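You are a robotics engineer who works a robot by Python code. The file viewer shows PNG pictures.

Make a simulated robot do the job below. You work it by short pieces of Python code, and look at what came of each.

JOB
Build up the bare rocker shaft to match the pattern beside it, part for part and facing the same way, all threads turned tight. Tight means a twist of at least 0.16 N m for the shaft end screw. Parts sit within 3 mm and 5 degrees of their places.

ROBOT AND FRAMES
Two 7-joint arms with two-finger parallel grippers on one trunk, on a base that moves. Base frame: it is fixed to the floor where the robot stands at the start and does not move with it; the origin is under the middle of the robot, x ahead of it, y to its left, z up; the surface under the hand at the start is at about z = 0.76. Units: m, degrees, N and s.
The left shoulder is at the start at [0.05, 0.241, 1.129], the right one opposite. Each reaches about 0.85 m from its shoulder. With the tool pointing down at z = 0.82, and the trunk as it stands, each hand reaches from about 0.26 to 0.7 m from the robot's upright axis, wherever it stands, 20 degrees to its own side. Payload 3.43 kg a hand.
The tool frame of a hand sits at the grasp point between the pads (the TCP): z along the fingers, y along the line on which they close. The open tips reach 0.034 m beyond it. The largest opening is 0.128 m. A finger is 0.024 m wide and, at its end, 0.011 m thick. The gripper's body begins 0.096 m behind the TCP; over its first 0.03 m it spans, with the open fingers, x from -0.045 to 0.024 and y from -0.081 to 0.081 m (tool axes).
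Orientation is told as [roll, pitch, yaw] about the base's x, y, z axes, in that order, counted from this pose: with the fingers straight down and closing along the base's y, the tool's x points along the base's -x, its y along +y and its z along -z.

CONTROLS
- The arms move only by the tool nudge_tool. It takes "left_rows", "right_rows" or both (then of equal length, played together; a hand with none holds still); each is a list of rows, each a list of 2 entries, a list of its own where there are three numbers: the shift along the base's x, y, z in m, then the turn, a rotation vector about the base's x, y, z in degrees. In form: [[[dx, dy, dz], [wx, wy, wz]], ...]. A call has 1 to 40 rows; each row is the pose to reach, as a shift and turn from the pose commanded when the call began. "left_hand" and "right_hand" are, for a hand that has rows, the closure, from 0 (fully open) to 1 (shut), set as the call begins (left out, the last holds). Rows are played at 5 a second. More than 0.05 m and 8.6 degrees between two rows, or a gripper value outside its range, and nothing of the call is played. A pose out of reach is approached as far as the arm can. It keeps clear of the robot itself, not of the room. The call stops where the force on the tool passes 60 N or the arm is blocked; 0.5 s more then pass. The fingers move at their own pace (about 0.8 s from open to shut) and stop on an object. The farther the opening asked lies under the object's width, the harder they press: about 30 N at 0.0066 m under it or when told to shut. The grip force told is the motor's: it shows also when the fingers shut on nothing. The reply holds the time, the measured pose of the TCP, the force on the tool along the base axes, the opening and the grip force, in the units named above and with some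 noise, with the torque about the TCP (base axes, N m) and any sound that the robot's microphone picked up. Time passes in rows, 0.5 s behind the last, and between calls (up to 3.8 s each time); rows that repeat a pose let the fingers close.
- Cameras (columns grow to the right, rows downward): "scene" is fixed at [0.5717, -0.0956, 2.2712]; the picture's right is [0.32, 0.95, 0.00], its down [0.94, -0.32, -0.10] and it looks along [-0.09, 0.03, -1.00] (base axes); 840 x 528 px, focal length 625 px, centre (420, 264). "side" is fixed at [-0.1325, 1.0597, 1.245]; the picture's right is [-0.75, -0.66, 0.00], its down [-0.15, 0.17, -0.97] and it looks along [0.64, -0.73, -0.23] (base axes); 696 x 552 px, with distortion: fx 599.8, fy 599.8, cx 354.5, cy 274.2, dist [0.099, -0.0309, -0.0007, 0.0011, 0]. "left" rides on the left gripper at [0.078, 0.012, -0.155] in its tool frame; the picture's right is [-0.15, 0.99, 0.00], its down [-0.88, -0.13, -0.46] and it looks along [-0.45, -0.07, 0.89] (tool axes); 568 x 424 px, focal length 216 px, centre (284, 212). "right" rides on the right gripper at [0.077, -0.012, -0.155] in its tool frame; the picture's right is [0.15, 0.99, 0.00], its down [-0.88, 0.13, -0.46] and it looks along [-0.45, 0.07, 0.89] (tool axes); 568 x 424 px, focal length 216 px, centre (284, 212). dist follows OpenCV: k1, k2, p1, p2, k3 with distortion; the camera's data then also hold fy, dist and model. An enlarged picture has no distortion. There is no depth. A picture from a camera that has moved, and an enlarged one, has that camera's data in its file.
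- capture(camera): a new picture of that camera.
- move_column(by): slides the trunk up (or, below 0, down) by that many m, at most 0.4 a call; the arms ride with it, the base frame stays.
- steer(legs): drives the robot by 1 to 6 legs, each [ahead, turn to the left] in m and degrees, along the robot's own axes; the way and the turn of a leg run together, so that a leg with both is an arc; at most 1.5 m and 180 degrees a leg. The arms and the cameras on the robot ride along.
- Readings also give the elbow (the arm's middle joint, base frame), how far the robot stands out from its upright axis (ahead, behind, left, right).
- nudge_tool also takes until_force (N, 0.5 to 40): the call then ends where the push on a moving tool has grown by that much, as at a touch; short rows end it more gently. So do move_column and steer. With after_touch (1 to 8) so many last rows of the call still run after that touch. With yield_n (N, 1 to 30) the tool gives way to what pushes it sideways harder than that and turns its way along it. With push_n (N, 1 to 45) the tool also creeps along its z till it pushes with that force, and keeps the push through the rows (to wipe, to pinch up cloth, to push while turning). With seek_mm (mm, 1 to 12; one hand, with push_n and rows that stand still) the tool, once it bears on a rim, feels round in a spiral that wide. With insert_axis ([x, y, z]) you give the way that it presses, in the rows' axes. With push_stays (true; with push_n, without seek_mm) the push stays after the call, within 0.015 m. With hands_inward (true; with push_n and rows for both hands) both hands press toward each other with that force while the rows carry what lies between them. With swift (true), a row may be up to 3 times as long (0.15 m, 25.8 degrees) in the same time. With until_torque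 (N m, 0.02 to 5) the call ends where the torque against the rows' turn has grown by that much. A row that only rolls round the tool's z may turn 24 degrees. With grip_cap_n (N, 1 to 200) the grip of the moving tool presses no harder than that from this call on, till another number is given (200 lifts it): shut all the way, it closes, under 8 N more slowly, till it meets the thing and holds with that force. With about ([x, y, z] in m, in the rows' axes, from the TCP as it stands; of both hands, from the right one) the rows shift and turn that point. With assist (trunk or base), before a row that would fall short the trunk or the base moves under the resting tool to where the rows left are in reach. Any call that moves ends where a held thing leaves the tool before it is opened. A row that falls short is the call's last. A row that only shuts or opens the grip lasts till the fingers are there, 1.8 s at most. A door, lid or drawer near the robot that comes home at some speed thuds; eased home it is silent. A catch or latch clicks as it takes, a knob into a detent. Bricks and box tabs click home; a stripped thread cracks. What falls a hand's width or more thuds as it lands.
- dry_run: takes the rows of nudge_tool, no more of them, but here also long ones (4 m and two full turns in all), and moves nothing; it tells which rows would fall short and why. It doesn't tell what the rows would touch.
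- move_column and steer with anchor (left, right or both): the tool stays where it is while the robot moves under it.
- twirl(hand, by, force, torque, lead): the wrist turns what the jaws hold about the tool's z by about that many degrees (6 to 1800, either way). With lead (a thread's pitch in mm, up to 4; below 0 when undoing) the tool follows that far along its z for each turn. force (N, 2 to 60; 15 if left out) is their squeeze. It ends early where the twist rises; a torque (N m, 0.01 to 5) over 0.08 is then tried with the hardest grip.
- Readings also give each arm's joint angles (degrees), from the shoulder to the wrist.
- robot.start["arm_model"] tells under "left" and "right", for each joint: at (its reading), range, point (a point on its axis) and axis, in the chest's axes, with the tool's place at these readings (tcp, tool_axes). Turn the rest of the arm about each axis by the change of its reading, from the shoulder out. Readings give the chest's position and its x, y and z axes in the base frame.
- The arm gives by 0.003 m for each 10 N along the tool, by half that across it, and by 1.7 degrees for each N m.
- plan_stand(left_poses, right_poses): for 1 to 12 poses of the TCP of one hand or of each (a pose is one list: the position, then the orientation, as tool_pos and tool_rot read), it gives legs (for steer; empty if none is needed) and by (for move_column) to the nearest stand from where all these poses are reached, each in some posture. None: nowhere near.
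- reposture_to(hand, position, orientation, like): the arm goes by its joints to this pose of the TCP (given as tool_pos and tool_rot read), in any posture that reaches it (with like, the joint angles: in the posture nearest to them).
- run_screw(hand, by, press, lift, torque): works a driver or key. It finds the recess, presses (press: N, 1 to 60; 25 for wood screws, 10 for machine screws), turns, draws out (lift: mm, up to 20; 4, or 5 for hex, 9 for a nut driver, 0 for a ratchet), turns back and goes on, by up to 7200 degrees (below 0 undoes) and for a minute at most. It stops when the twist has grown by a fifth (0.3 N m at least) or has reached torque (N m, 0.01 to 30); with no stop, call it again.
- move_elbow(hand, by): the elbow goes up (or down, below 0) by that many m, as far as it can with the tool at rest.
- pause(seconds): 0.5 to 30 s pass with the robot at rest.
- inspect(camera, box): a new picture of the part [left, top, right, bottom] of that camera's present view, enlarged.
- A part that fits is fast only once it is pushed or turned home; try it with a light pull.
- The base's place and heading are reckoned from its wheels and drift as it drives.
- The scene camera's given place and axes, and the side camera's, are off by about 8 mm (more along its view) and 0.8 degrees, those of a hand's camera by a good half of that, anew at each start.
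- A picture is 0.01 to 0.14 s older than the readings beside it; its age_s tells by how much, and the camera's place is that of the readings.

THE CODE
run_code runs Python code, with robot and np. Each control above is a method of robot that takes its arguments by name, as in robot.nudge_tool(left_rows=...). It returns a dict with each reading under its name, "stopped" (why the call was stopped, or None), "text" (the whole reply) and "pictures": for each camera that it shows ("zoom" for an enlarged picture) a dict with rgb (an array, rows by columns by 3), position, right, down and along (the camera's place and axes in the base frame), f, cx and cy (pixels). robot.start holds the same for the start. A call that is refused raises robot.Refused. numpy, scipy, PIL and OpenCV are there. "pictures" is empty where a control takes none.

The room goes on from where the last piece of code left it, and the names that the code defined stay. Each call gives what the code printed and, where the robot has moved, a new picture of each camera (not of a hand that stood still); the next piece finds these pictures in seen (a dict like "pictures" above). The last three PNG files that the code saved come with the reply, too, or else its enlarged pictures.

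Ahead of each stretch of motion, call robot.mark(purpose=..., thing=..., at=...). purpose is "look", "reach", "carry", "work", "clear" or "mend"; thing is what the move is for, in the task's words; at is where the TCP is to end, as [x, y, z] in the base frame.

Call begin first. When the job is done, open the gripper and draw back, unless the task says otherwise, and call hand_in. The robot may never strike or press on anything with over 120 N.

Request:
begin()

```text
The code runs in /workdir/runs/start0.
time_s: 0.0
left_tool_pos: [0.2435, 0.183, 1.263]
left_tool_rot: [0.1, -0.1, 0.0]
left_contact_force: [0.1, -0.1, 0.1]
left_moment: [0.01, 0.01, -0.01]
left_grip_width: 0.128
left_gripper_force: 0.0
left_joint angles: [156.6, 41.0, -95.7, 100.4, -30.2, 115.2, -108.8]
left_elbow: [0.1473, 0.4311, 1.3534]
right_tool_pos: [0.2998, -0.05, 1.265]
right_tool_rot: [0.0, -0.1, -0.1]
right_contact_force: [-0.2, -0.8, -0.4]
right_moment: [-0.02, 0.02, -0.02]
right_grip_width: 0.1281
right_gripper_force: 0.0
right_joint angles: [138.9, 16.5, -79.7, 81.8, -42.3, 115.2, -98.8]
right_elbow: [0.2461, -0.3085, 1.36]
trunk travel left (down, up): [-0.3, 0.101]
robot x, y, heading: [0.0009, 0.0011, 0.4]
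stands out: [0.345, 0.28, 0.493, 0.375]
chest position: [0.0011, -0.0004, 1.1286]
chest axes: [[1.0, 0.0, 0.0], [0.0, 1.0, 0.0], [0.0, 0.0, 1.0]]
at 0 s; pictures: scene, right, left, side
```

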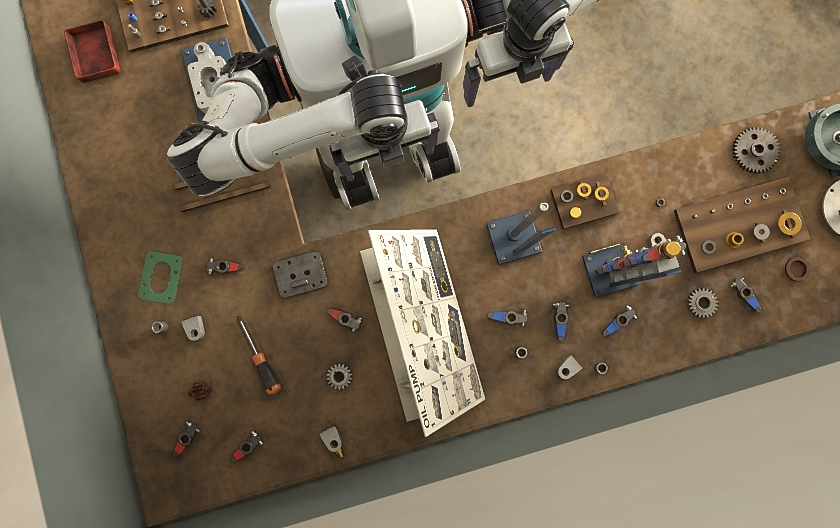

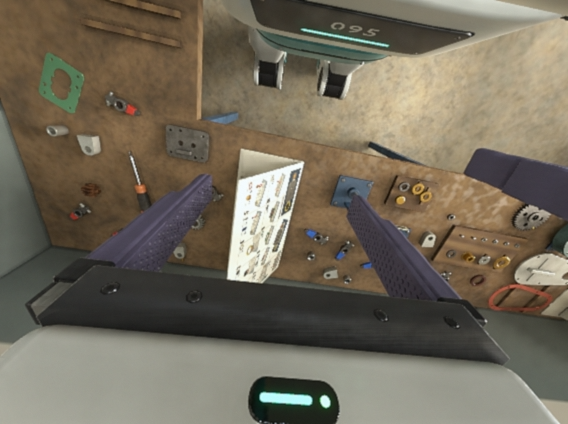

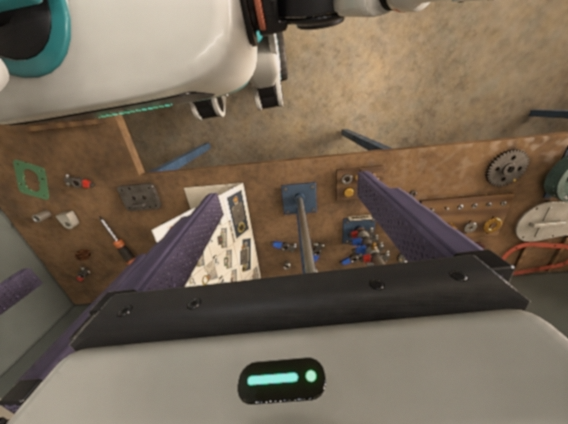

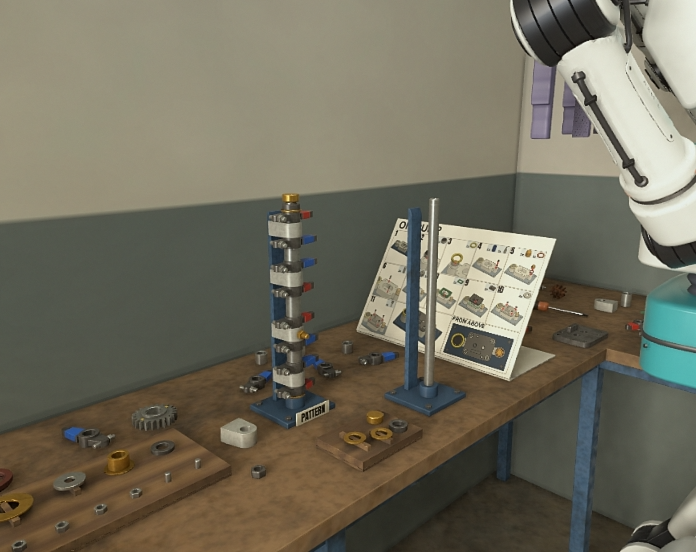

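```python
from PIL import Image
import cv2
def save(name, pic):
    Image.fromarray(pic['rgb']).save(name)
def zoom(cam, box, name=None):
    r = robot.inspect(camera=cam, box=list(box))
    p = r['pictures']['zoom']
    if name: save(name,p)
    return p
print(robot.start.keys())
print(robot.start['arm_model'])
Z={}
Z['s1']=zoom('side',[235,180,375,320],'a.png')
Z['s2']=zoom('side',[235,300,375,440],'b.png')
Z['s3']=zoom('side',[310,330,480,480],'c.png')
for k,p in Z.items(): print({a:(b.shape if a=='rgb' else b) for a,b in p.items()})
```

```text
dict_keys(['stopped', 'text', 'time_s', 'left_tool_pos', 'left_tool_rot', 'left_contact_force', 'left_moment', 'left_grip_width', 'left_gripper_force', 'left_joint angles', 'left_elbow', 'right_tool_pos', 'right_tool_rot', 'right_contact_force', 'right_moment', 'right_grip_width', 'right_gripper_force', 'right_joint angles', 'right_elbow', 'trunk travel left (down, up)', 'robot x, y, heading', 'stands out', 'chest position', 'chest axes', 'pictures', 'arm_model'])
{'left': {'at': [156.65, 41.0, -95.75, 100.37, -30.17, 115.16, -108.76], 'range': [[-66.0, 170.0], [-23.0, 147.0], [-147.0, 147.0], [2.0, 144.0], [-164.0, 164.0], [-115.0, 115.0], [-172.0, 172.0]], 'point': [[0.05, 0.1767, 0.0], [0.05, 0.2411, 0.0], [0.0778, 0.3022, 0.0644], [0.1498, 0.4295, 0.226], [0.1848, 0.3575, 0.2825], [0.2442, 0.1827, 0.3693], [0.2443, 0.1827, 0.3143]], 'axis': [[0.0, -1.0, 0.0], [-0.9181, 0.0, 0.3964], [-0.2991, -0.6561, -0.6928], [0.8874, 0.0756, -0.4548], [-0.2912, 0.8567, -0.4257], [0.9468, 0.3218, 0.0], [-0.0002, 0.0006, 1.0]], 'slides': [False, False, False, False, False, False, False], 'tcp': [0.2443, 0.1826, 0.1333], 'tool_axes': [[-1.0, -0.0001, -0.0002], [-0.0001, 1.0, -0.0006], [0.0002, -0.0006, -1.0]]}, 'right': {'at': [138.92, 16.52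, -79.71, 81.83, -42.34, 115.16, -98.79], 'range': [[-66.0, 170.0], [-23.0, 147.0], [-147.0, 147.0], [2.0, 144.0], [-164.0, 164.0], [-115.0, 115.0], [-172.0, 172.0]], 'point': [[0.05, -0.1768, 0.0], [0.05, -0.2412, 0.0], [0.1086, -0.2676, 0.0672], [0.2463, -0.3104, 0.2306], [0.2719, -0.233, 0.285], [0.3001, -0.0507, 0.3722], [0.3002, -0.0506, 0.3172]], 'axis': [[0.0, -1.0, 0.0], [0.7537, 0.0, -0.6572], [0.63, -0.2843, 0.7226], [-0.775, -0.1713, 0.6083], [0.1383, 0.8933, 0.4276], [-0.9882, 0.1533, -0.0008], [0.0012, 0.0026, -1.0]], 'slides': [False, False, False, False, False, False, False], 'tcp': [0.3004, -0.0501, 0.1363], 'tool_axes': [[-1.0, 0.0005, -0.0012], [0.0005, 1.0, 0.0026], [0.0012, 0.0026, -1.0]]}}
{'position': array([-0.1325,  1.0597,  1.245 ]), 'right': array([-0.7507, -0.6606,  0.    ]), 'down': array([-0.1535,  0.1744, -0.9726]), 'along': array([ 0.6426, -0.7302, -0.2323]), 'f': 2357.1, 'cx': 541.7, 'cy': 369.1, 'age_s': 0.111, 'rgb': (549, 696, 3)}
{'position': array([-0.1325,  1.0597,  1.245 ]), 'right': array([-0.7507, -0.6606,  0.    ]), 'down': array([-0.1535,  0.1744, -0.9726]), 'along': array([ 0.6426, -0.7302, -0.2323]), 'f': 2370.6, 'cx': 542.8, 'cy': -101.9, 'age_s': 0.111, 'rgb': (549, 696, 3)}
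{'position': array([-0.1325,  1.0597,  1.245 ]), 'right': array([-0.7507, -0.6606,  0.    ]), 'down': array([-0.1535,  0.1744, -0.9726]), 'along': array([ 0.6426, -0.7302, -0.2323]), 'f': 2224.7, 'cx': 198.9, 'cy': -206.2, 'age_s': 0.111, 'rgb': (549, 696, 3)}
at 0 s; pictures: a.png, b.png, c.png
```

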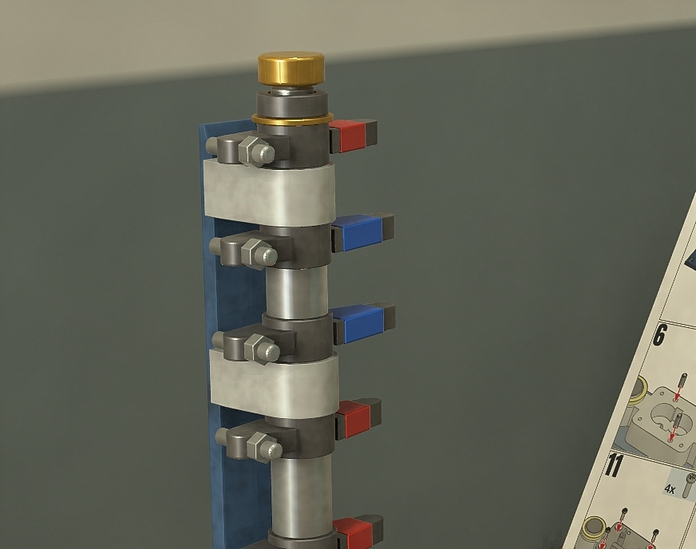

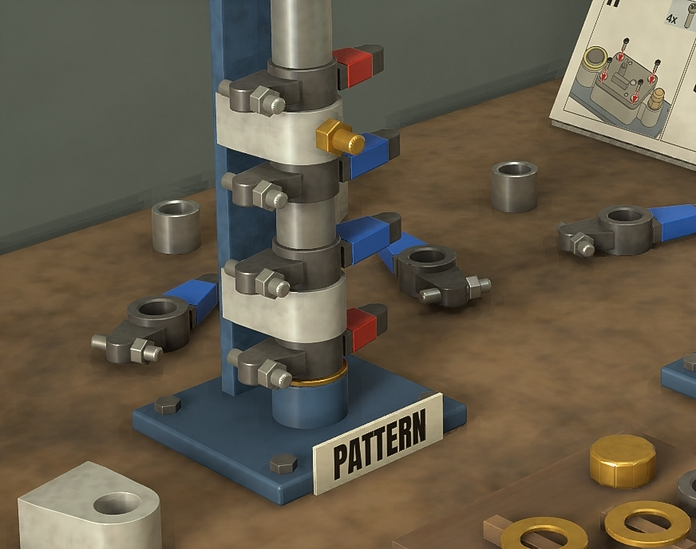

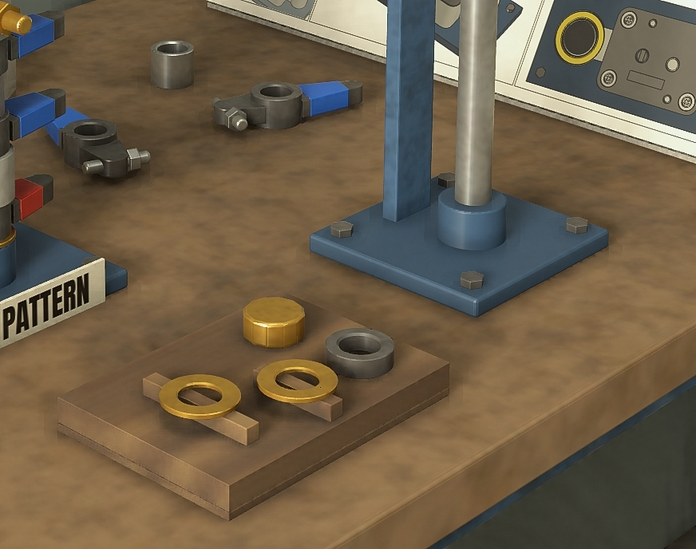

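```python
Z['t1']=zoom('scene',[470,160,700,304],'a.png')
Z['t2']=zoom('scene',[470,270,680,402],'b.png')
Z['t3']=zoom('scene',[640,200,840,340],'c.png')
for k,p in Z.items(): print({a:(b.shape if a=='rgb' else b) for a,b in p.items()})
```

```text
{'position': array([-0.1325,  1.0597,  1.245 ]), 'right': array([-0.7507, -0.6606,  0.    ]), 'down': array([-0.1535,  0.1744, -0.9726]), 'along': array([ 0.6426, -0.7302, -0.2323]), 'f': 2357.1, 'cx': 541.7, 'cy': 369.1, 'age_s': 0.111, 'rgb': (549, 696, 3)}
{'position': array([-0.1325,  1.0597,  1.245 ]), 'right': array([-0.7507, -0.6606,  0.    ]), 'down': array([-0.1535,  0.1744, -0.9726]), 'along': array([ 0.6426, -0.7302, -0.2323]), 'f': 2370.6, 'cx': 542.8, 'cy': -101.9, 'age_s': 0.111, 'rgb': (549, 696, 3)}
{'position': array([-0.1325,  1.0597,  1.245 ]), 'right': array([-0.7507, -0.6606,  0.    ]), 'down': array([-0.1535,  0.1744, -0.9726]), 'along': array([ 0.6426, -0.7302, -0.2323]), 'f': 2224.7, 'cx': 198.9, 'cy': -206.2, 'age_s': 0.111, 'rgb': (549, 696, 3)}
{'position': array([ 0.5717, -0.0956,  2.2712]), 'right': array([0.3231, 0.9464, 0.    ]), 'down': array([ 0.9419, -0.3216, -0.0969]), 'along': array([-0.0917,  0.0313, -0.9953]), 'f': 2283.1, 'cx': -182.6, 'cy': 380.9, 'age_s': 0.122, 'rgb': (528, 840, 3)}
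{'position': array([ 0.5717, -0.0956,  2.2712]), 'right': array([0.3231, 0.9464, 0.    ]), 'down': array([ 0.9419, -0.3216, -0.0969]), 'along': array([-0.0917,  0.0313, -0.9953]), 'f': 2500.5, 'cx': -200.0, 'cy': -24.0, 'age_s': 0.122, 'rgb': (528, 840, 3)}
{'position': array([ 0.5717, -0.0956,  2.2712]), 'right': array([0.3231, 0.9464, 0.    ]), 'down': array([ 0.9419, -0.3216, -0.0969]), 'along': array([-0.0917,  0.0313, -0.9953]), 'f': 2357.6, 'cx': -744.0, 'cy': 241.4, 'age_s': 0.122, 'rgb': (528, 840, 3)}
at 0 s; pictures: a.png, b.png, c.png
```

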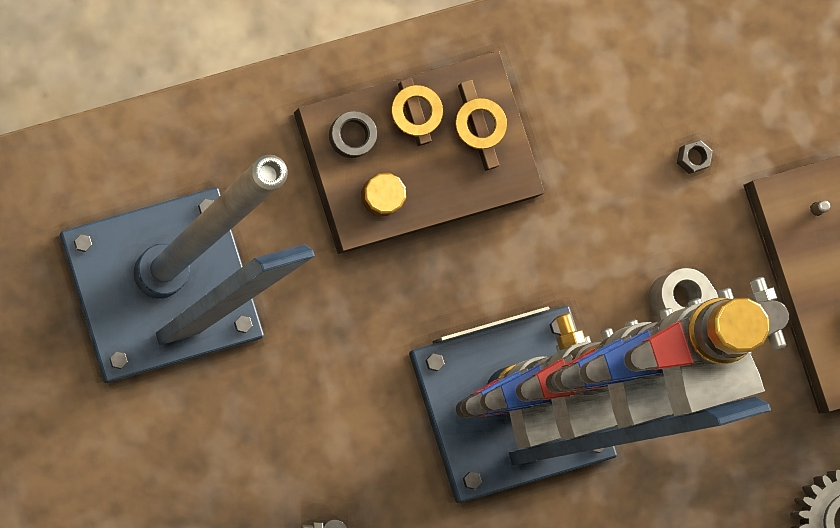

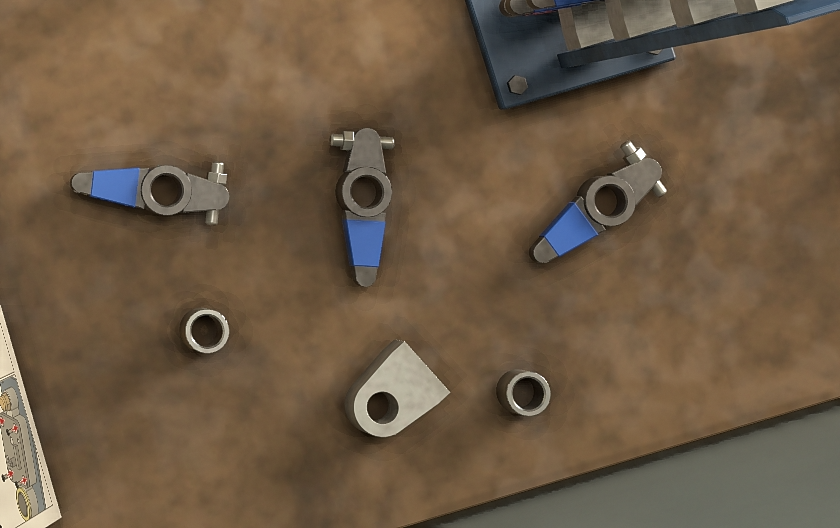

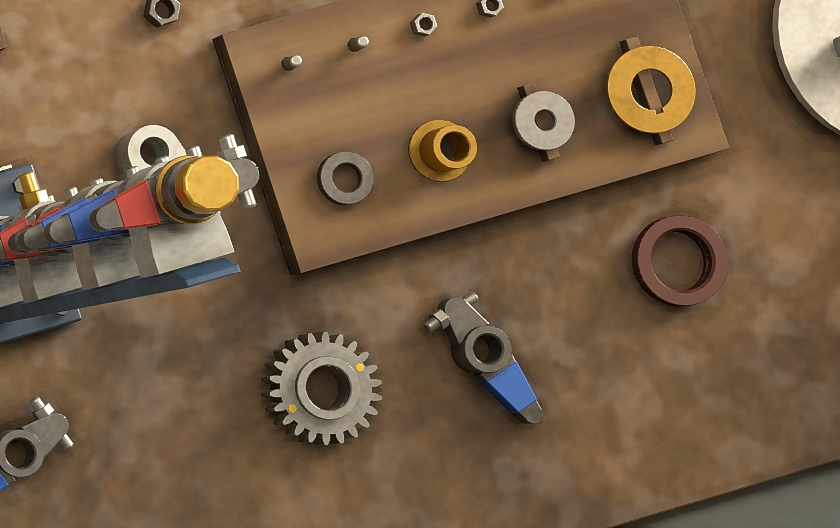

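```python
Z['t4']=zoom('scene',[120,235,330,367],'a.png')
Z['t5']=zoom('scene',[150,360,380,504],'b.png')
Z['t6']=zoom('scene',[260,240,470,400],'c.png')
```

```text
at 0 s; pictures: a.png, b.png, c.png
```

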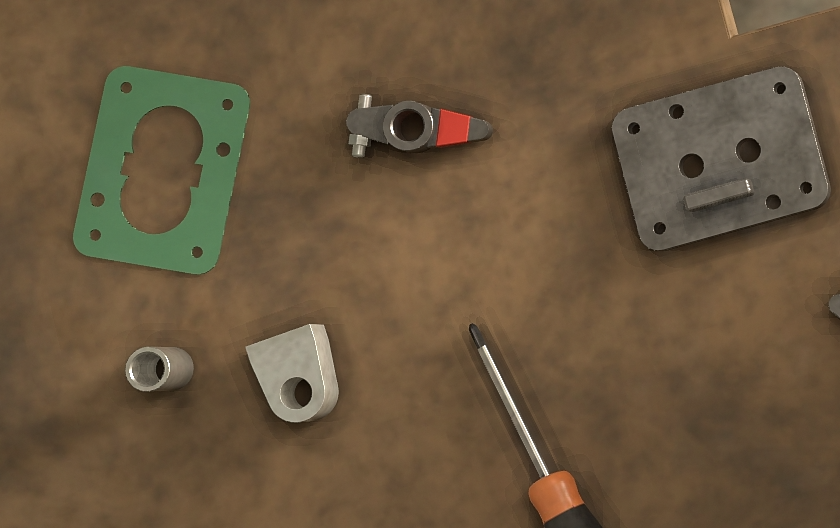

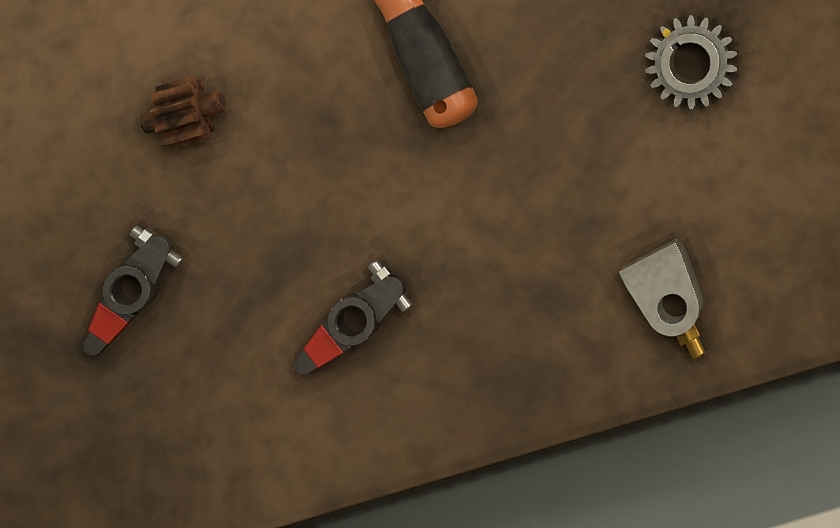

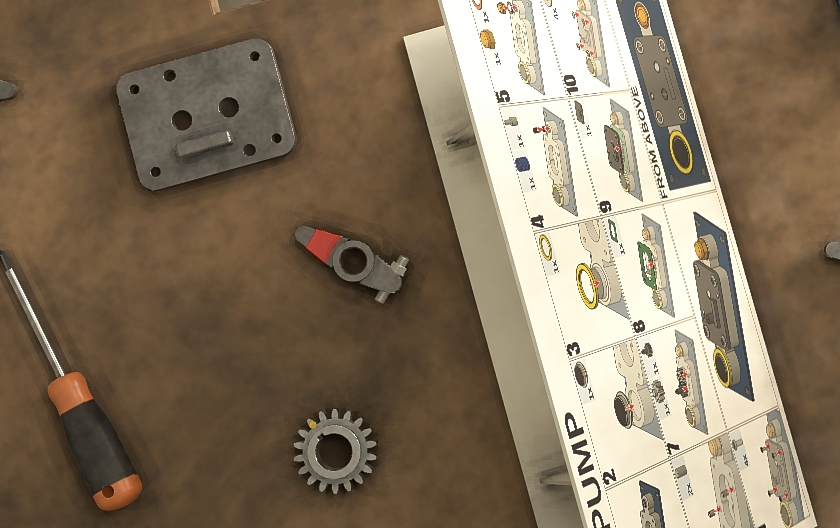

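```python
np.set_printoptions(precision=4,suppress=True,linewidth=160)
S0=robot.start['pictures']
print({k:{a:(b.shape if a=='rgb' else b) for a,b in p.items()} for k,p in S0.items()})
def ray(p,u,v):
    d=np.array(p['along'])+np.array(p['right'])*(u-p['cx'])/p['f']+np.array(p['down'])*(v-p['cy'])/p['f']
    return np.array(p['position']),d/np.linalg.norm(d)
def onz(p,u,v,z):
    o,d=ray(p,u,v); return o+d*(z-o[2])/d[2]
def proj(p,X):
    X=np.array(X)-np.array(p['position']); z=X@np.array(p['along'])
    return np.stack([p['cx']+p['f']*(X@np.array(p['right']))/z,p['cy']+p['f']*(X@np.array(p['down']))/z],-1)
def tri(rays):
    A=np.zeros((3,3));b=np.zeros(3)
    for o,d in rays:
        M=np.eye(3)-np.outer(d,d);A+=M;b+=M@o
    X=np.linalg.solve(A,b)
    return X,[np.linalg.norm(np.cross(X-o,d)) for o,d in rays]
sc=S0['scene']
for n,(u,v) in dict(R1=(222,266),R2=(348,319),R3=(185,439),R4=(246,448),B1=(511,318),B2=(561,318),B3=(622,320),B4=(745,293),P1=(194,332),PO=(334,444),P2=(565,372),P3=(658,240),SL=(157,327),S1=(521,353),S2=(601,369),col=(567,196),W1=(584,190),W2=(602,194),scr=(575,213),base=(514,234),pbase=(608,265),corner=(303,244),edge=(840,92),cornerfar=(145,527),side_edge=(270,110),far2=(840,315)).items():
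    print(n,onz(sc,u,v,0.775))
for n,(u,v) in dict(a=(369,231),b=(437,230),c=(485,400),d=(425,436),e=(362,251),f=(408,420)).items():
    print('board',n,onz(sc,u,v,0.76),onz(sc,u,v,0.95))
Z['s4']=zoom('side',[380,180,480,280],'a.png')
Z['s5']=zoom('side',[520,260,680,380],'b.png')
Z['s6']=zoom('side',[30,380,290,500],'c.png')
```

```text
{'scene': {'position': array([ 0.5717, -0.0956,  2.2712]), 'right': array([0.3231, 0.9464, 0.    ]), 'down': array([ 0.9419, -0.3216, -0.0969]), 'along': array([-0.0917,  0.0313, -0.9953]), 'f': 625.1, 'cx': 420.0, 'cy': 264.0, 'age_s': 0.122, 'rgb': (528, 840, 3)}, 'right': {'position': array([ 0.2233, -0.063 ,  1.4195]), 'right': array([-0.1473,  0.9891,  0.0022]), 'down': array([0.8802, 0.13  , 0.4566]), 'along': array([ 0.4513,  0.0692, -0.8897]), 'f': 215.7, 'cx': 284.0, 'cy': 212.0, 'age_s': 0.12, 'rgb': (424, 568, 3)}, 'left': {'position': array([0.1663, 0.1941, 1.4166]), 'right': array([ 0.1461,  0.9892, -0.0019]), 'down': array([ 0.8805, -0.1291,  0.4563]), 'along': array([ 0.4511, -0.0683, -0.8899]), 'f': 215.7, 'cx': 284.0, 'cy': 212.0, 'age_s': 0.111, 'rgb': (424, 568, 3)}, 'side': {'position': array([-0.1325,  1.0597,  1.245 ]), 'right': array([-0.7507, -0.6606,  0.    ]), 'down': array([-0.1535,  0.1744, -0.9726]), 'along': array([ 0.6426, -0.7302, -0.2323]), 'f': 599.8, 'cx': 354.5, 'cy': 274.2, 'fy': 599.8, 'dist': array([ 0.099 , -0.0309, -0.0007,  0.0011,  0.    ]), 'model': 'radial', 'age_s': 0.111, 'rgb': (552, 696, 3)}}
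R1 [ 0.2846 -0.5006  0.775 ]
R2 [ 0.5031 -0.2536  0.775 ]
R3 [ 0.6456 -0.7022  0.775 ]
R4 [ 0.7114 -0.5732  0.775 ]
B1 [0.6264 0.115  0.775 ]
B2 [0.6649 0.2279 0.775 ]
B3 [0.7164 0.3639 0.775 ]
B4 [0.7513 0.6653 0.775 ]
P1 [ 0.4139 -0.6101  0.775 ]
PO [ 0.7692 -0.3756  0.775 ]
P2 [0.7875 0.1931 0.775 ]
P3 [0.5644 0.514  0.775 ]
SL [ 0.3741 -0.69    0.775 ]
S1 [0.712  0.1096 0.775 ]
S2 [0.8085 0.2761 0.775 ]
col [0.3921 0.3433 0.775 ]
W1 [0.3916 0.3875 0.775 ]
W2 [0.415  0.4255 0.775 ]
scr [0.4377 0.3472 0.775 ]
base [0.4383 0.1899 0.775 ]
pbase [0.5822 0.3785 0.775 ]
corner [ 0.2968 -0.3     0.775 ]
edge [0.3651 1.0716 0.775 ]
cornerfar [ 0.8063 -0.8471  0.775 ]
side_edge [-0.0464 -0.2751  0.775 ]
far2 [0.8733 0.8603 0.775 ]
board a [ 0.3156 -0.1398  0.76  ] [ 0.3478 -0.1342  0.95  ]
board b [0.3669 0.0182 0.76  ] [0.3927 0.0039 0.95  ]
board c [ 0.79   -0.0068  0.76  ] [ 0.7626 -0.0179  0.95  ]
board d [ 0.8232 -0.169   0.76  ] [ 0.7915 -0.1597  0.95  ]
board e [ 0.3568 -0.1714  0.76  ] [ 0.3838 -0.1619  0.95  ]
board f [ 0.775  -0.1951  0.76  ] [ 0.7495 -0.1826  0.95  ]
at 0 s; pictures: a.png, b.png, c.png
```

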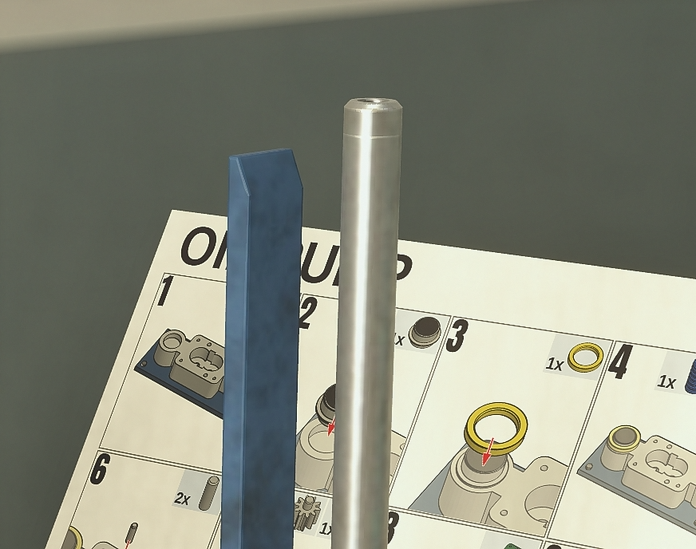

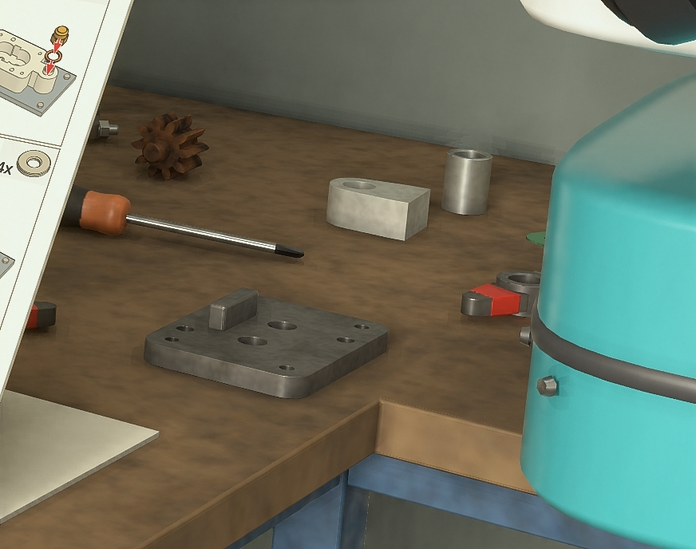

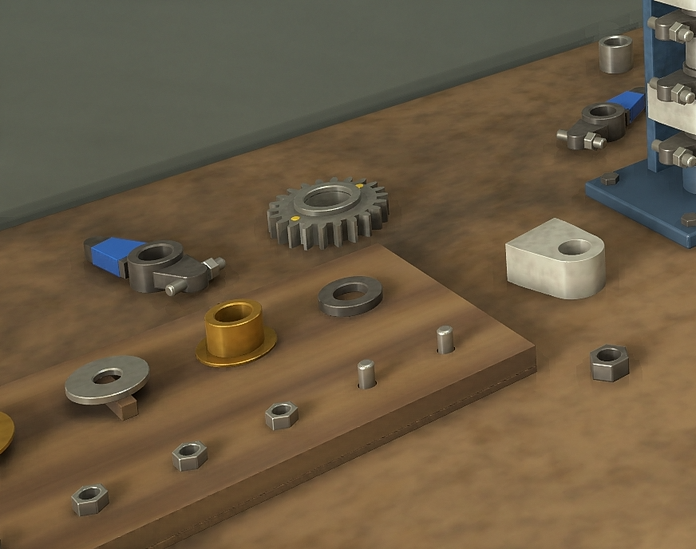

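```python
Z['l1']=zoom('left',[260,160,400,280],'a.png')
Z['r1']=zoom('right',[320,160,450,250],'b.png')
Z['r2']=zoom('right',[35,45,215,180],'c.png')
```

```text
at 0 s; pictures: a.png, b.png, c.png
```

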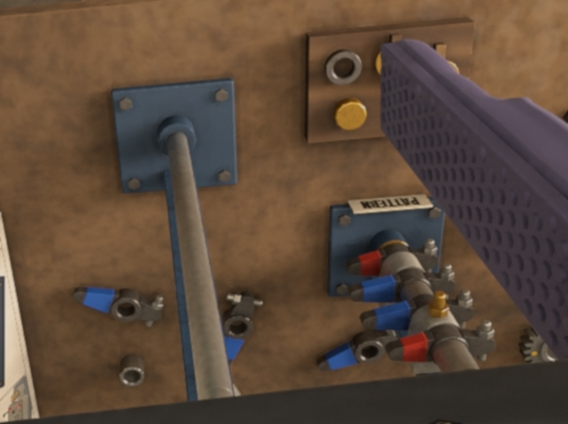

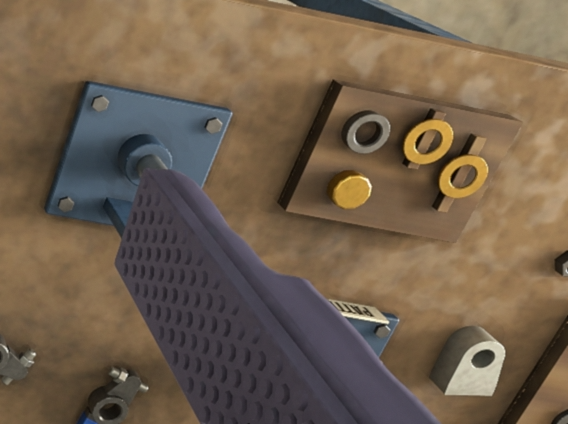

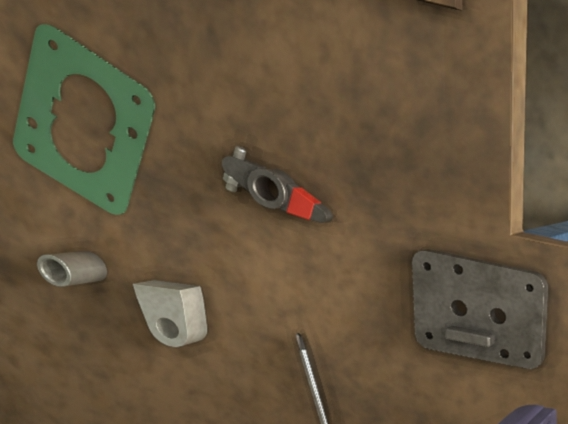

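```python
Z['s7']=zoom('side',[500,30,640,150],'a.png')
Z['t7']=zoom('scene',[450,0,600,115],'b.png')
Z['t8']=zoom('scene',[310,50,470,215],'c.png')
```

```text
at 0 s; pictures: a.png, b.png, c.png
```

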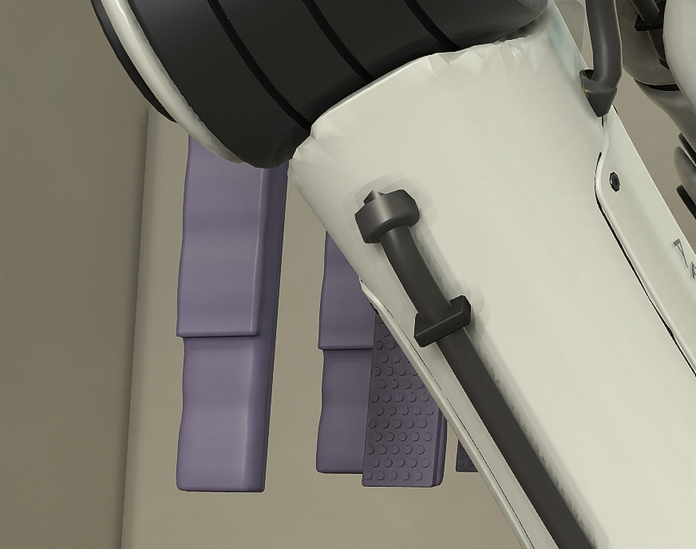

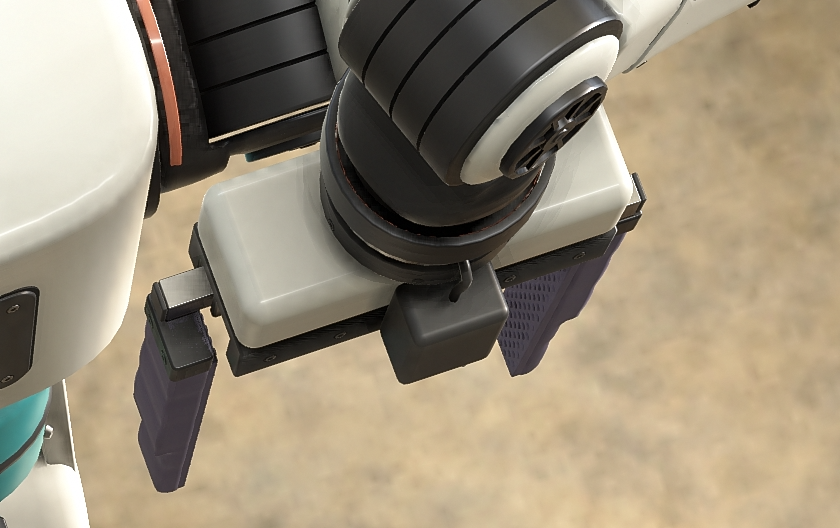

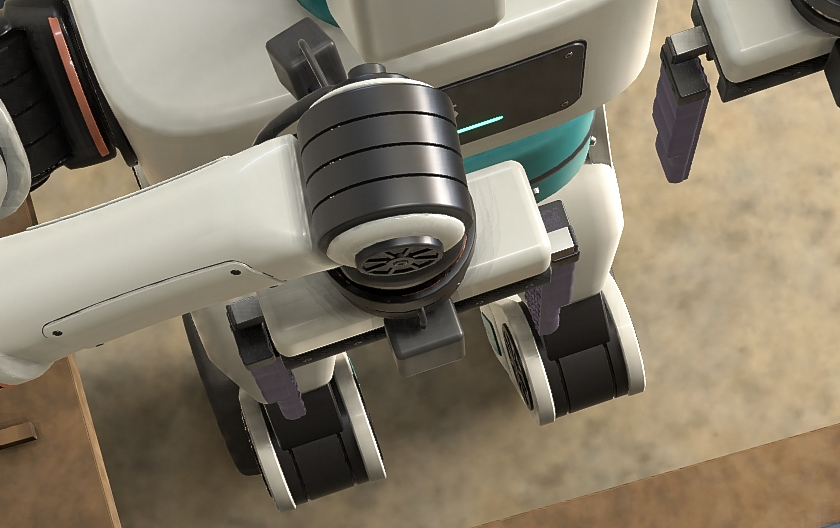

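```python
from scipy.optimize import least_squares
from scipy.spatial.transform import Rotation as Rot
obs={
'boltA':dict(t1=(83,243),l1=(125,104),r1=(100,103),s3=(577,224)),
'boltB':dict(l1=(221,95),r1=(213,125),s3=(472,278)),
'boltC':dict(t1=(244,324),l1=(225,176),s3=(341,228)),
'boltD':dict(t1=(118,360),l1=(134,184),r1=(66,204),s3=(446,178)),
'col':dict(t1=(354,133),l1=(344,66),r1=(368,131),s3=(360,345)),
'W1':dict(t1=(417,110),r1=(428,141),s3=(298,378)),
'W2':dict(t1=(481,123),r1=(464,176),s3=(200,394)),
'scr':dict(t1=(385,193),l1=(351,116),r1=(353,191),s3=(274,311)),
'B1':dict(t2=(166,190),l1=(126,308),s2=(625,215),s3=(277,91)),
'B2':dict(t2=(367,191),l1=(238,326),r1=(110,410),s2=(427,256),s3=(90,128)),
'B3':dict(t2=(610,201),l1=(369,351),s2=(158,308),s6=(604,108)),
'S1':dict(t2=(207,331),l1=(132,376),s2=(514,169),s3=(172,47)),
'S2':dict(t2=(527,393),s2=(176,208),s6=(615,39)),
'top':dict(t1=(270,172),s4=(373,102)),
'ptop':dict(t1=(742,324),s1=(292,57)),
'P3':dict(t1=(688,293),r1=(483,359),s6=(574,247)),
'B4':dict(t3=(488,348),s6=(154,253)),
'R1':dict(t4=(408,125),r2=(265,187),s5=(521,278)),
'SL':dict(t4=(147,369),r2=(53,269),s5=(469,154)),
'P1':dict(t4=(295,392),r2=(167,327),s5=(358,185)),
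'h1':dict(t4=(691,165),r2=(459,308),s5=(282,325)),
'h2':dict(t4=(748,150),r2=(498,316),s5=(252,341)),
'pboltA':dict(t1=(435,362),l1=(345,220)),
'pboltD':dict(t1=(473,481),l1=(343,290)),
'pboltB':dict(l1=(434,213),r1=(382,330),s2=(283,461)),
}
cams=['t','s','l','r']
def corr(p,c):
    R=Rot.from_rotvec(c[3:]).as_matrix()
    q=dict(p); q['position']=np.array(p['position'])+c[:3]
    for k in('right','down','along'): q[k]=R@np.array(p[k])
    return q
names=list(obs)
X0=np.array([tri([ray(Z[k],*uv) for k,uv in obs[n].items()])[0] for n in names])
sp=dict(t=(0.006,0.5),s=(0.006,0.5),l=(0.003,0.3),r=(0.003,0.3))
def res(x):
    C={c:x[6*i:6*i+6] for i,c in enumerate(cams)}
    X=dict(zip(names,x[24:].reshape(-1,3)))
    r=[]
    for n in names:
        for k,uv in obs[n].items():
            r+=list((proj(corr(Z[k],C[k[0]]),X[n])-uv)/1.0)
    for c in cams:
        r+=list(C[c][:3]/sp[c][0])+list(np.degrees(C[c][3:])/sp[c][1])
    for g in (['B1','B2','B3','B4','R1'],['boltA','boltB','boltC','boltD','pboltA','pboltB','pboltD'],['P1','P3'],['h1','h2'],['W1','W2']):
        z=np.array([X[n][2] for n in g]); r+=list((z-z.mean())/0.0003)
    ctr=sum(X[n] for n in ['boltA','boltB','boltC','boltD'])/4
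    return np.array(r)
sol=least_squares(res,np.r_[np.zeros(24),X0.ravel()],x_scale=0.01)
x=sol.x; CC={c:x[6*i:6*i+6] for i,c in enumerate(cams)}
P=dict(zip(names,x[24:].reshape(-1,3)))
for c in cams: print(c,CC[c][:3]*1000,np.degrees(CC[c][3:]))
for n in names: print(n,P[n],{k:np.round(proj(corr(Z[k],CC[k[0]]),P[n])-uv,1).tolist() for k,uv in obs[n].items()})
cov=np.linalg.inv(sol.jac.T@sol.jac); sd=np.sqrt(np.diag(cov)); print(sd[24:].reshape(-1,3)[[0,13,17]])
```

```text
t [ 3.4223 -1.028  -1.298 ] [ 0.3871 -0.27    0.0054]
s [ 3.052   1.5355 -0.4218] [0.011  0.1237 0.0571]
l [-0.7486 -1.018   0.8964] [-0.1889 -0.1002  0.0309]
r [-0.87    0.8911 -0.4664] [ 0.191  -0.1746  0.087 ]
boltA [0.4139 0.1567 0.7729] {'t1': [-0.4, -0.2], 'l1': [0.2, -0.4], 'r1': [-0.1, -0.3], 's3': [-0.6, -0.5]}
boltB [0.418  0.2428 0.7729] {'l1': [-0.2, -0.0], 'r1': [0.1, -0.2], 's3': [-0.2, -0.1]}
boltC [0.4994 0.2397 0.7729] {'t1': [-0.2, -0.0], 'l1': [-0.0, -0.4], 's3': [-0.3, -0.2]}
boltD [0.4957 0.1533 0.7729] {'t1': [0.9, 0.6], 'l1': [-0.1, -0.2], 'r1': [0.0, 0.3], 's3': [0.9, -0.0]}
col [0.4034 0.3495 0.7842] {'t1': [-0.2, -0.5], 'l1': [-0.1, 1.1], 'r1': [0.3, 0.8], 's3': [0.5, 0.5]}
W1 [0.4029 0.3934 0.7865] {'t1': [-0.3, 0.1], 'r1': [0.2, -0.1], 's3': [-0.2, -0.0]}
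W2 [0.4248 0.431  0.7866] {'t1': [0.3, -0.0], 'r1': [-0.3, -0.3], 's3': [-0.0, -0.1]}
scr [0.4482 0.3543 0.7876] {'t1': [0.3, -0.3], 'l1': [0.1, -0.4], 'r1': [-0.7, 0.2], 's3': [-0.0, -0.1]}
B1 [0.6355 0.1252 0.7778] {'t2': [-0.4, -0.8], 'l1': [-0.2, 0.7], 's2': [0.2, -0.3], 's3': [-0.8, -0.1]}
B2 [0.6752 0.2382 0.7778] {'t2': [-0.5, -0.1], 'l1': [0.3, 0.8], 'r1': [0.5, 0.6], 's2': [0.0, -0.6], 's3': [0.3, 1.1]}
B3 [0.7275 0.3734 0.7779] {'t2': [-0.7, -0.2], 'l1': [0.3, 0.5], 's2': [0.1, -1.3], 's6': [-0.7, 2.2]}
S1 [0.7217 0.1196 0.7818] {'t2': [-0.3, -0.1], 'l1': [0.1, -0.0], 's2': [-0.1, -0.5], 's3': [-0.2, 0.5]}
S2 [0.8173 0.2865 0.7821] {'t2': [0.5, 0.2], 's2': [-0.0, -1.0], 's6': [0.8, 1.7]}
top [0.4489 0.1984 1.13  ] {'t1': [0.2, 0.2], 's4': [0.2, 0.0]}
ptop [0.5982 0.3927 1.1415] {'t1': [-0.1, -0.0], 's1': [-0.1, -0.0]}
P3 [0.5753 0.521  0.7842] {'t1': [-0.1, 0.6], 'r1': [0.4, -0.9], 's6': [-0.2, -0.2]}
B4 [0.7616 0.6799 0.7778] {'t3': [0.3, -0.0], 's6': [0.2, -0.1]}
R1 [ 0.2979 -0.4896  0.7779] {'t4': [0.1, 1.1], 'r2': [0.9, 1.4], 's5': [2.0, 0.3]}
SL [ 0.388  -0.6711  0.7958] {'t4': [-0.3, -0.6], 'r2': [-0.2, 0.3], 's5': [-0.6, 0.3]}
P1 [ 0.4282 -0.597   0.7842] {'t4': [0.5, 0.2], 'r2': [-0.4, -0.3], 's5': [0.1, -0.2]}
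h1 [ 0.3737 -0.338   0.772 ] {'t4': [-0.1, 0.0], 'r2': [-0.2, -1.3], 's5': [-0.8, 0.1]}
h2 [ 0.3759 -0.3029  0.772 ] {'t4': [-0.2, -0.3], 'r2': [-0.2, -1.1], 's5': [-0.8, -0.4]}
pboltA [0.564  0.3509 0.7729] {'t1': [0.2, 0.1], 'l1': [-0.3, -0.3]}
pboltD [0.6461 0.3474 0.773 ] {'t1': [0.5, 0.3], 'l1': [-0.7, -0.9]}
pboltB [0.5683 0.4368 0.7729] {'l1': [0.4, -0.4], 'r1': [-0.3, 0.6], 's2': [0.2, 0.2]}
[[0.0027 0.0024 0.0038]
 [0.0025 0.0024 0.0027]
 [0.0032 0.0039 0.0039]]
at 0 s; pictures: none, as the robot has not moved
```

```python
from PIL import ImageDraw
def czoom(cam,X,half=None):
    # zoom about world point with corrected camera
    key={'scene':'t','side':'s'}[cam]
    p=corr(S0[cam],CC[key]); u,v=proj(p,X)
    W,H=(840,528) if cam=='scene' else (696,552)
    hw,hh=W/12,H/12
    if half: hw,hh=half,half*H/W
    u=np.clip(u,hw,W-hw);v=np.clip(v,hh,H-hh)
    return corr(zoom(cam,[int(u-hw),int(v-hh),int(u+hw),int(v+hh)]),CC[key])
def rect(p,ctr,size=0.06,ppm=4000,yaw=0,grid=0.01):
    # top view: image right=+y, down=+x (rotated by yaw)
    n=int(2*size*ppm)
    a=(np.arange(n)-n/2+0.5)/ppm
    A,B=np.meshgrid(a,a,indexing='ij')
    c,s=np.cos(np.radians(yaw)),np.sin(np.radians(yaw))
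    X=np.stack([ctr[0]+c*A-s*B,ctr[1]+s*A+c*B,np.full_like(A,ctr[2])],-1)
    uv=proj(p,X).astype(np.float32)-0.5
    im=cv2.remap(p['rgb'],uv[...,0],uv[...,1],cv2.INTER_CUBIC)
    if grid:
        ov=im.copy()
        k=int(size/grid)
        for i in range(-k,k+1):
            q=int(round(n/2+i*grid*ppm)); col=(0,255,0) if i else (0,255,255)
            cv2.line(ov,(q,0),(q,n),col,1);cv2.line(ov,(0,q),(n,q),col,1)
        im=cv2.addWeighted(im,0.7,ov,0.3,0)
    return im
def tile(ims,nc,name):
    h=max(i.shape[0] for i in ims);w=max(i.shape[1] for i in ims)
    nr=(len(ims)+nc-1)//nc
    T=np.zeros((nr*h,nc*w,3),np.uint8)
    for k,i in enumerate(ims): T[k//nc*h:k//nc*h+i.shape[0],k%nc*w:k%nc*w+i.shape[1]]=i
    Image.fromarray(T).save(name)
cs=corr(S0['scene'],CC['t'])
P['R2']=onz(corr(Z['t6'],CC['t']),353,261,0.7778)
P['R3']=onz(corr(Z['t5'],CC['t']),126,290,0.7778)
P['R4']=onz(corr(Z['t5'],CC['t']),350,321,0.7778)
P['PO']=onz(corr(Z['t5'],CC['t']),672,308,0.7842)
P['P2']=onz(corr(Z['t2'],CC['t']),382,408,0.7842)
ZZ={}
for n in ['B1','B2','B3','B4','R1','R2','R3','R4','P1','P2','P3','PO','S1','S2','SL','col','W1','W2','scr','top','ptop']:
    ZZ[n]=czoom('scene',P[n]); print(n,P[n])
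tile([rect(ZZ[n],P[n]) for n in ['B1','B2','B3','B4']],2,'a.png')
tile([rect(ZZ[n],P[n]) for n in ['R1','R2','R3','R4']],2,'b.png')
tile([rect(ZZ[n],P[n]) for n in ['P1','P2','P3','PO']],2,'c.png')
```

```text
B1 [0.6355 0.1252 0.7778]
B2 [0.6752 0.2382 0.7778]
B3 [0.7275 0.3734 0.7779]
B4 [0.7616 0.6799 0.7778]
R1 [ 0.2979 -0.4896  0.7779]
R2 [ 0.5115 -0.2515  0.7778]
R3 [ 0.6556 -0.6912  0.7778]
R4 [ 0.7203 -0.5621  0.7778]
P1 [ 0.4282 -0.597   0.7842]
P2 [0.7972 0.2018 0.7842]
P3 [0.5753 0.521  0.7842]
PO [ 0.7783 -0.3645  0.7842]
S1 [0.7217 0.1196 0.7818]
S2 [0.8173 0.2865 0.7821]
SL [ 0.388  -0.6711  0.7958]
col [0.4034 0.3495 0.7842]
W1 [0.4029 0.3934 0.7865]
W2 [0.4248 0.431  0.7866]
scr [0.4482 0.3543 0.7876]
top [0.4489 0.1984 1.13  ]
ptop [0.5982 0.3927 1.1415]
at 0 s; pictures: a.png, b.png, c.png
```

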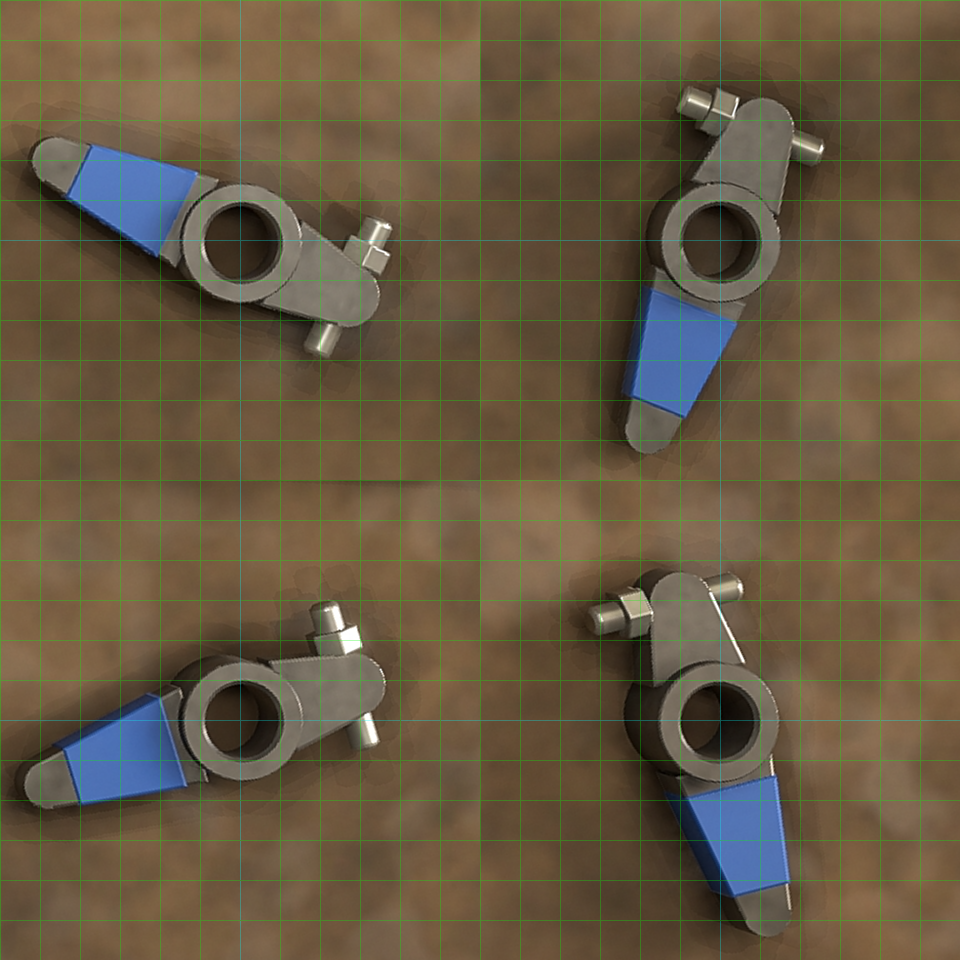

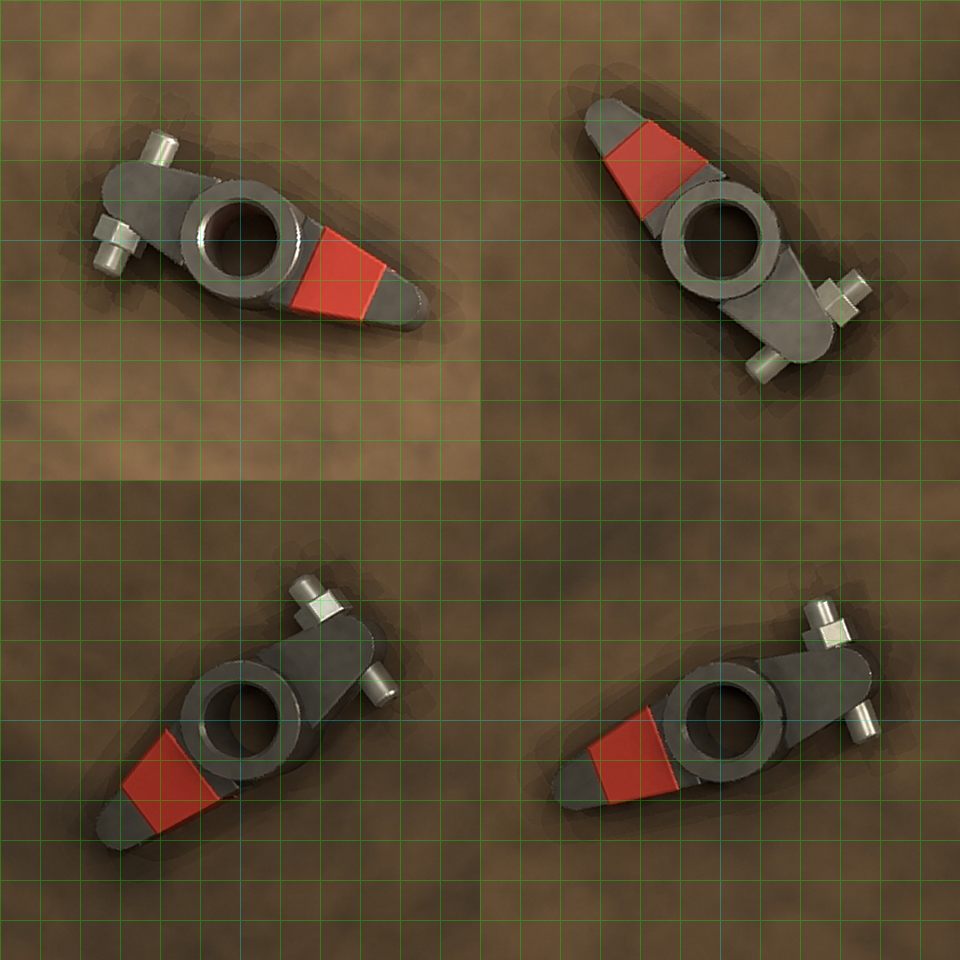

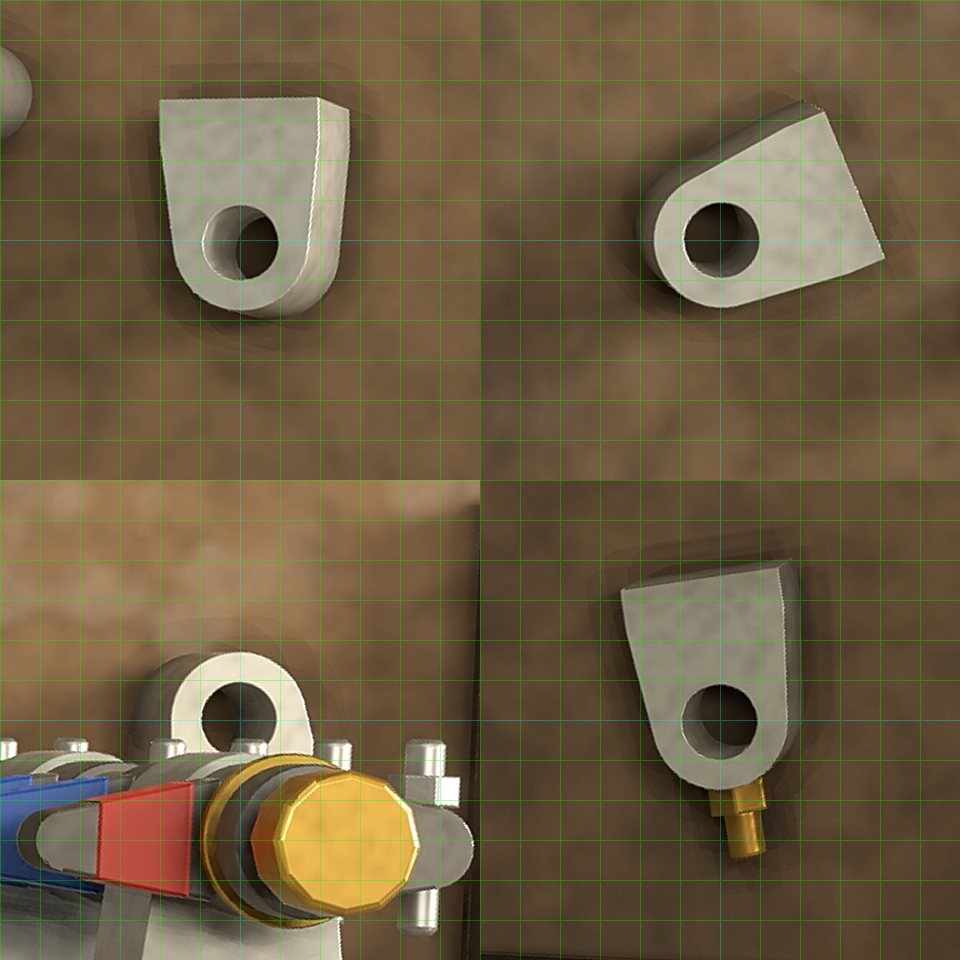

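```python
tile([rect(ZZ[n],P[n],0.025,6000,grid=0.005) for n in ['S1','S2','SL','col','W1','W2','scr','top','ptop']],3,'a.png')
def vrect(p,ctr,w=0.07,h=0.07,ppm=5000,grid=0.01):
    # vertical plane through ctr, facing the camera
    d=ctr-p['position'];d[2]=0;d/=np.linalg.norm(d); r=np.array([d[1],-d[0],0])
    a=(np.arange(int(2*w*ppm))+0.5)/ppm-w; b=h-(np.arange(int(2*h*ppm))+0.5)/ppm
    B,A=np.meshgrid(b,a,indexing='ij')
    X=ctr+A[...,None]*r+B[...,None]*np.array([0,0,1])
    uv=proj(p,X).astype(np.float32)-0.5
    im=cv2.remap(p['rgb'],uv[...,0],uv[...,1],cv2.INTER_CUBIC); ov=im.copy()
    for z in np.arange(np.ceil((ctr[2]-h)/grid),np.floor((ctr[2]+h)/grid)+1)*grid:
        q=int(round((ctr[2]+h-z)*ppm)); cv2.line(ov,(0,q),(im.shape[1],q),(0,255,0),1)
        cv2.putText(im,'%.2f'%z,(2,q-2),0,0.4,(255,255,0),1);cv2.putText(ov,'%.2f'%z,(2,q-2),0,0.4,(255,255,0),1)
    for i in range(-int(w/grid),int(w/grid)+1):
        q=int(round((w+i*grid)*ppm)); cv2.line(ov,(q,0),(q,im.shape[0]),(0,255,0) if i else (0,255,255),1)
    return cv2.addWeighted(im,0.7,ov,0.3,0)
ims=[]
for z in (1.09,0.96,0.83):
    c=np.r_[P['ptop'][:2],z]; ims.append(vrect(czoom('side',c,62),c,0.045,0.07))
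tile(ims,3,'b.png')
ims=[]
for z in (1.09,0.81):
    c=np.r_[P['top'][:2],z]; ims.append(vrect(czoom('side',c,62),c,0.06,0.06))
tile(ims,2,'c.png')
```

```text
at 0 s; pictures: a.png, b.png, c.png
```

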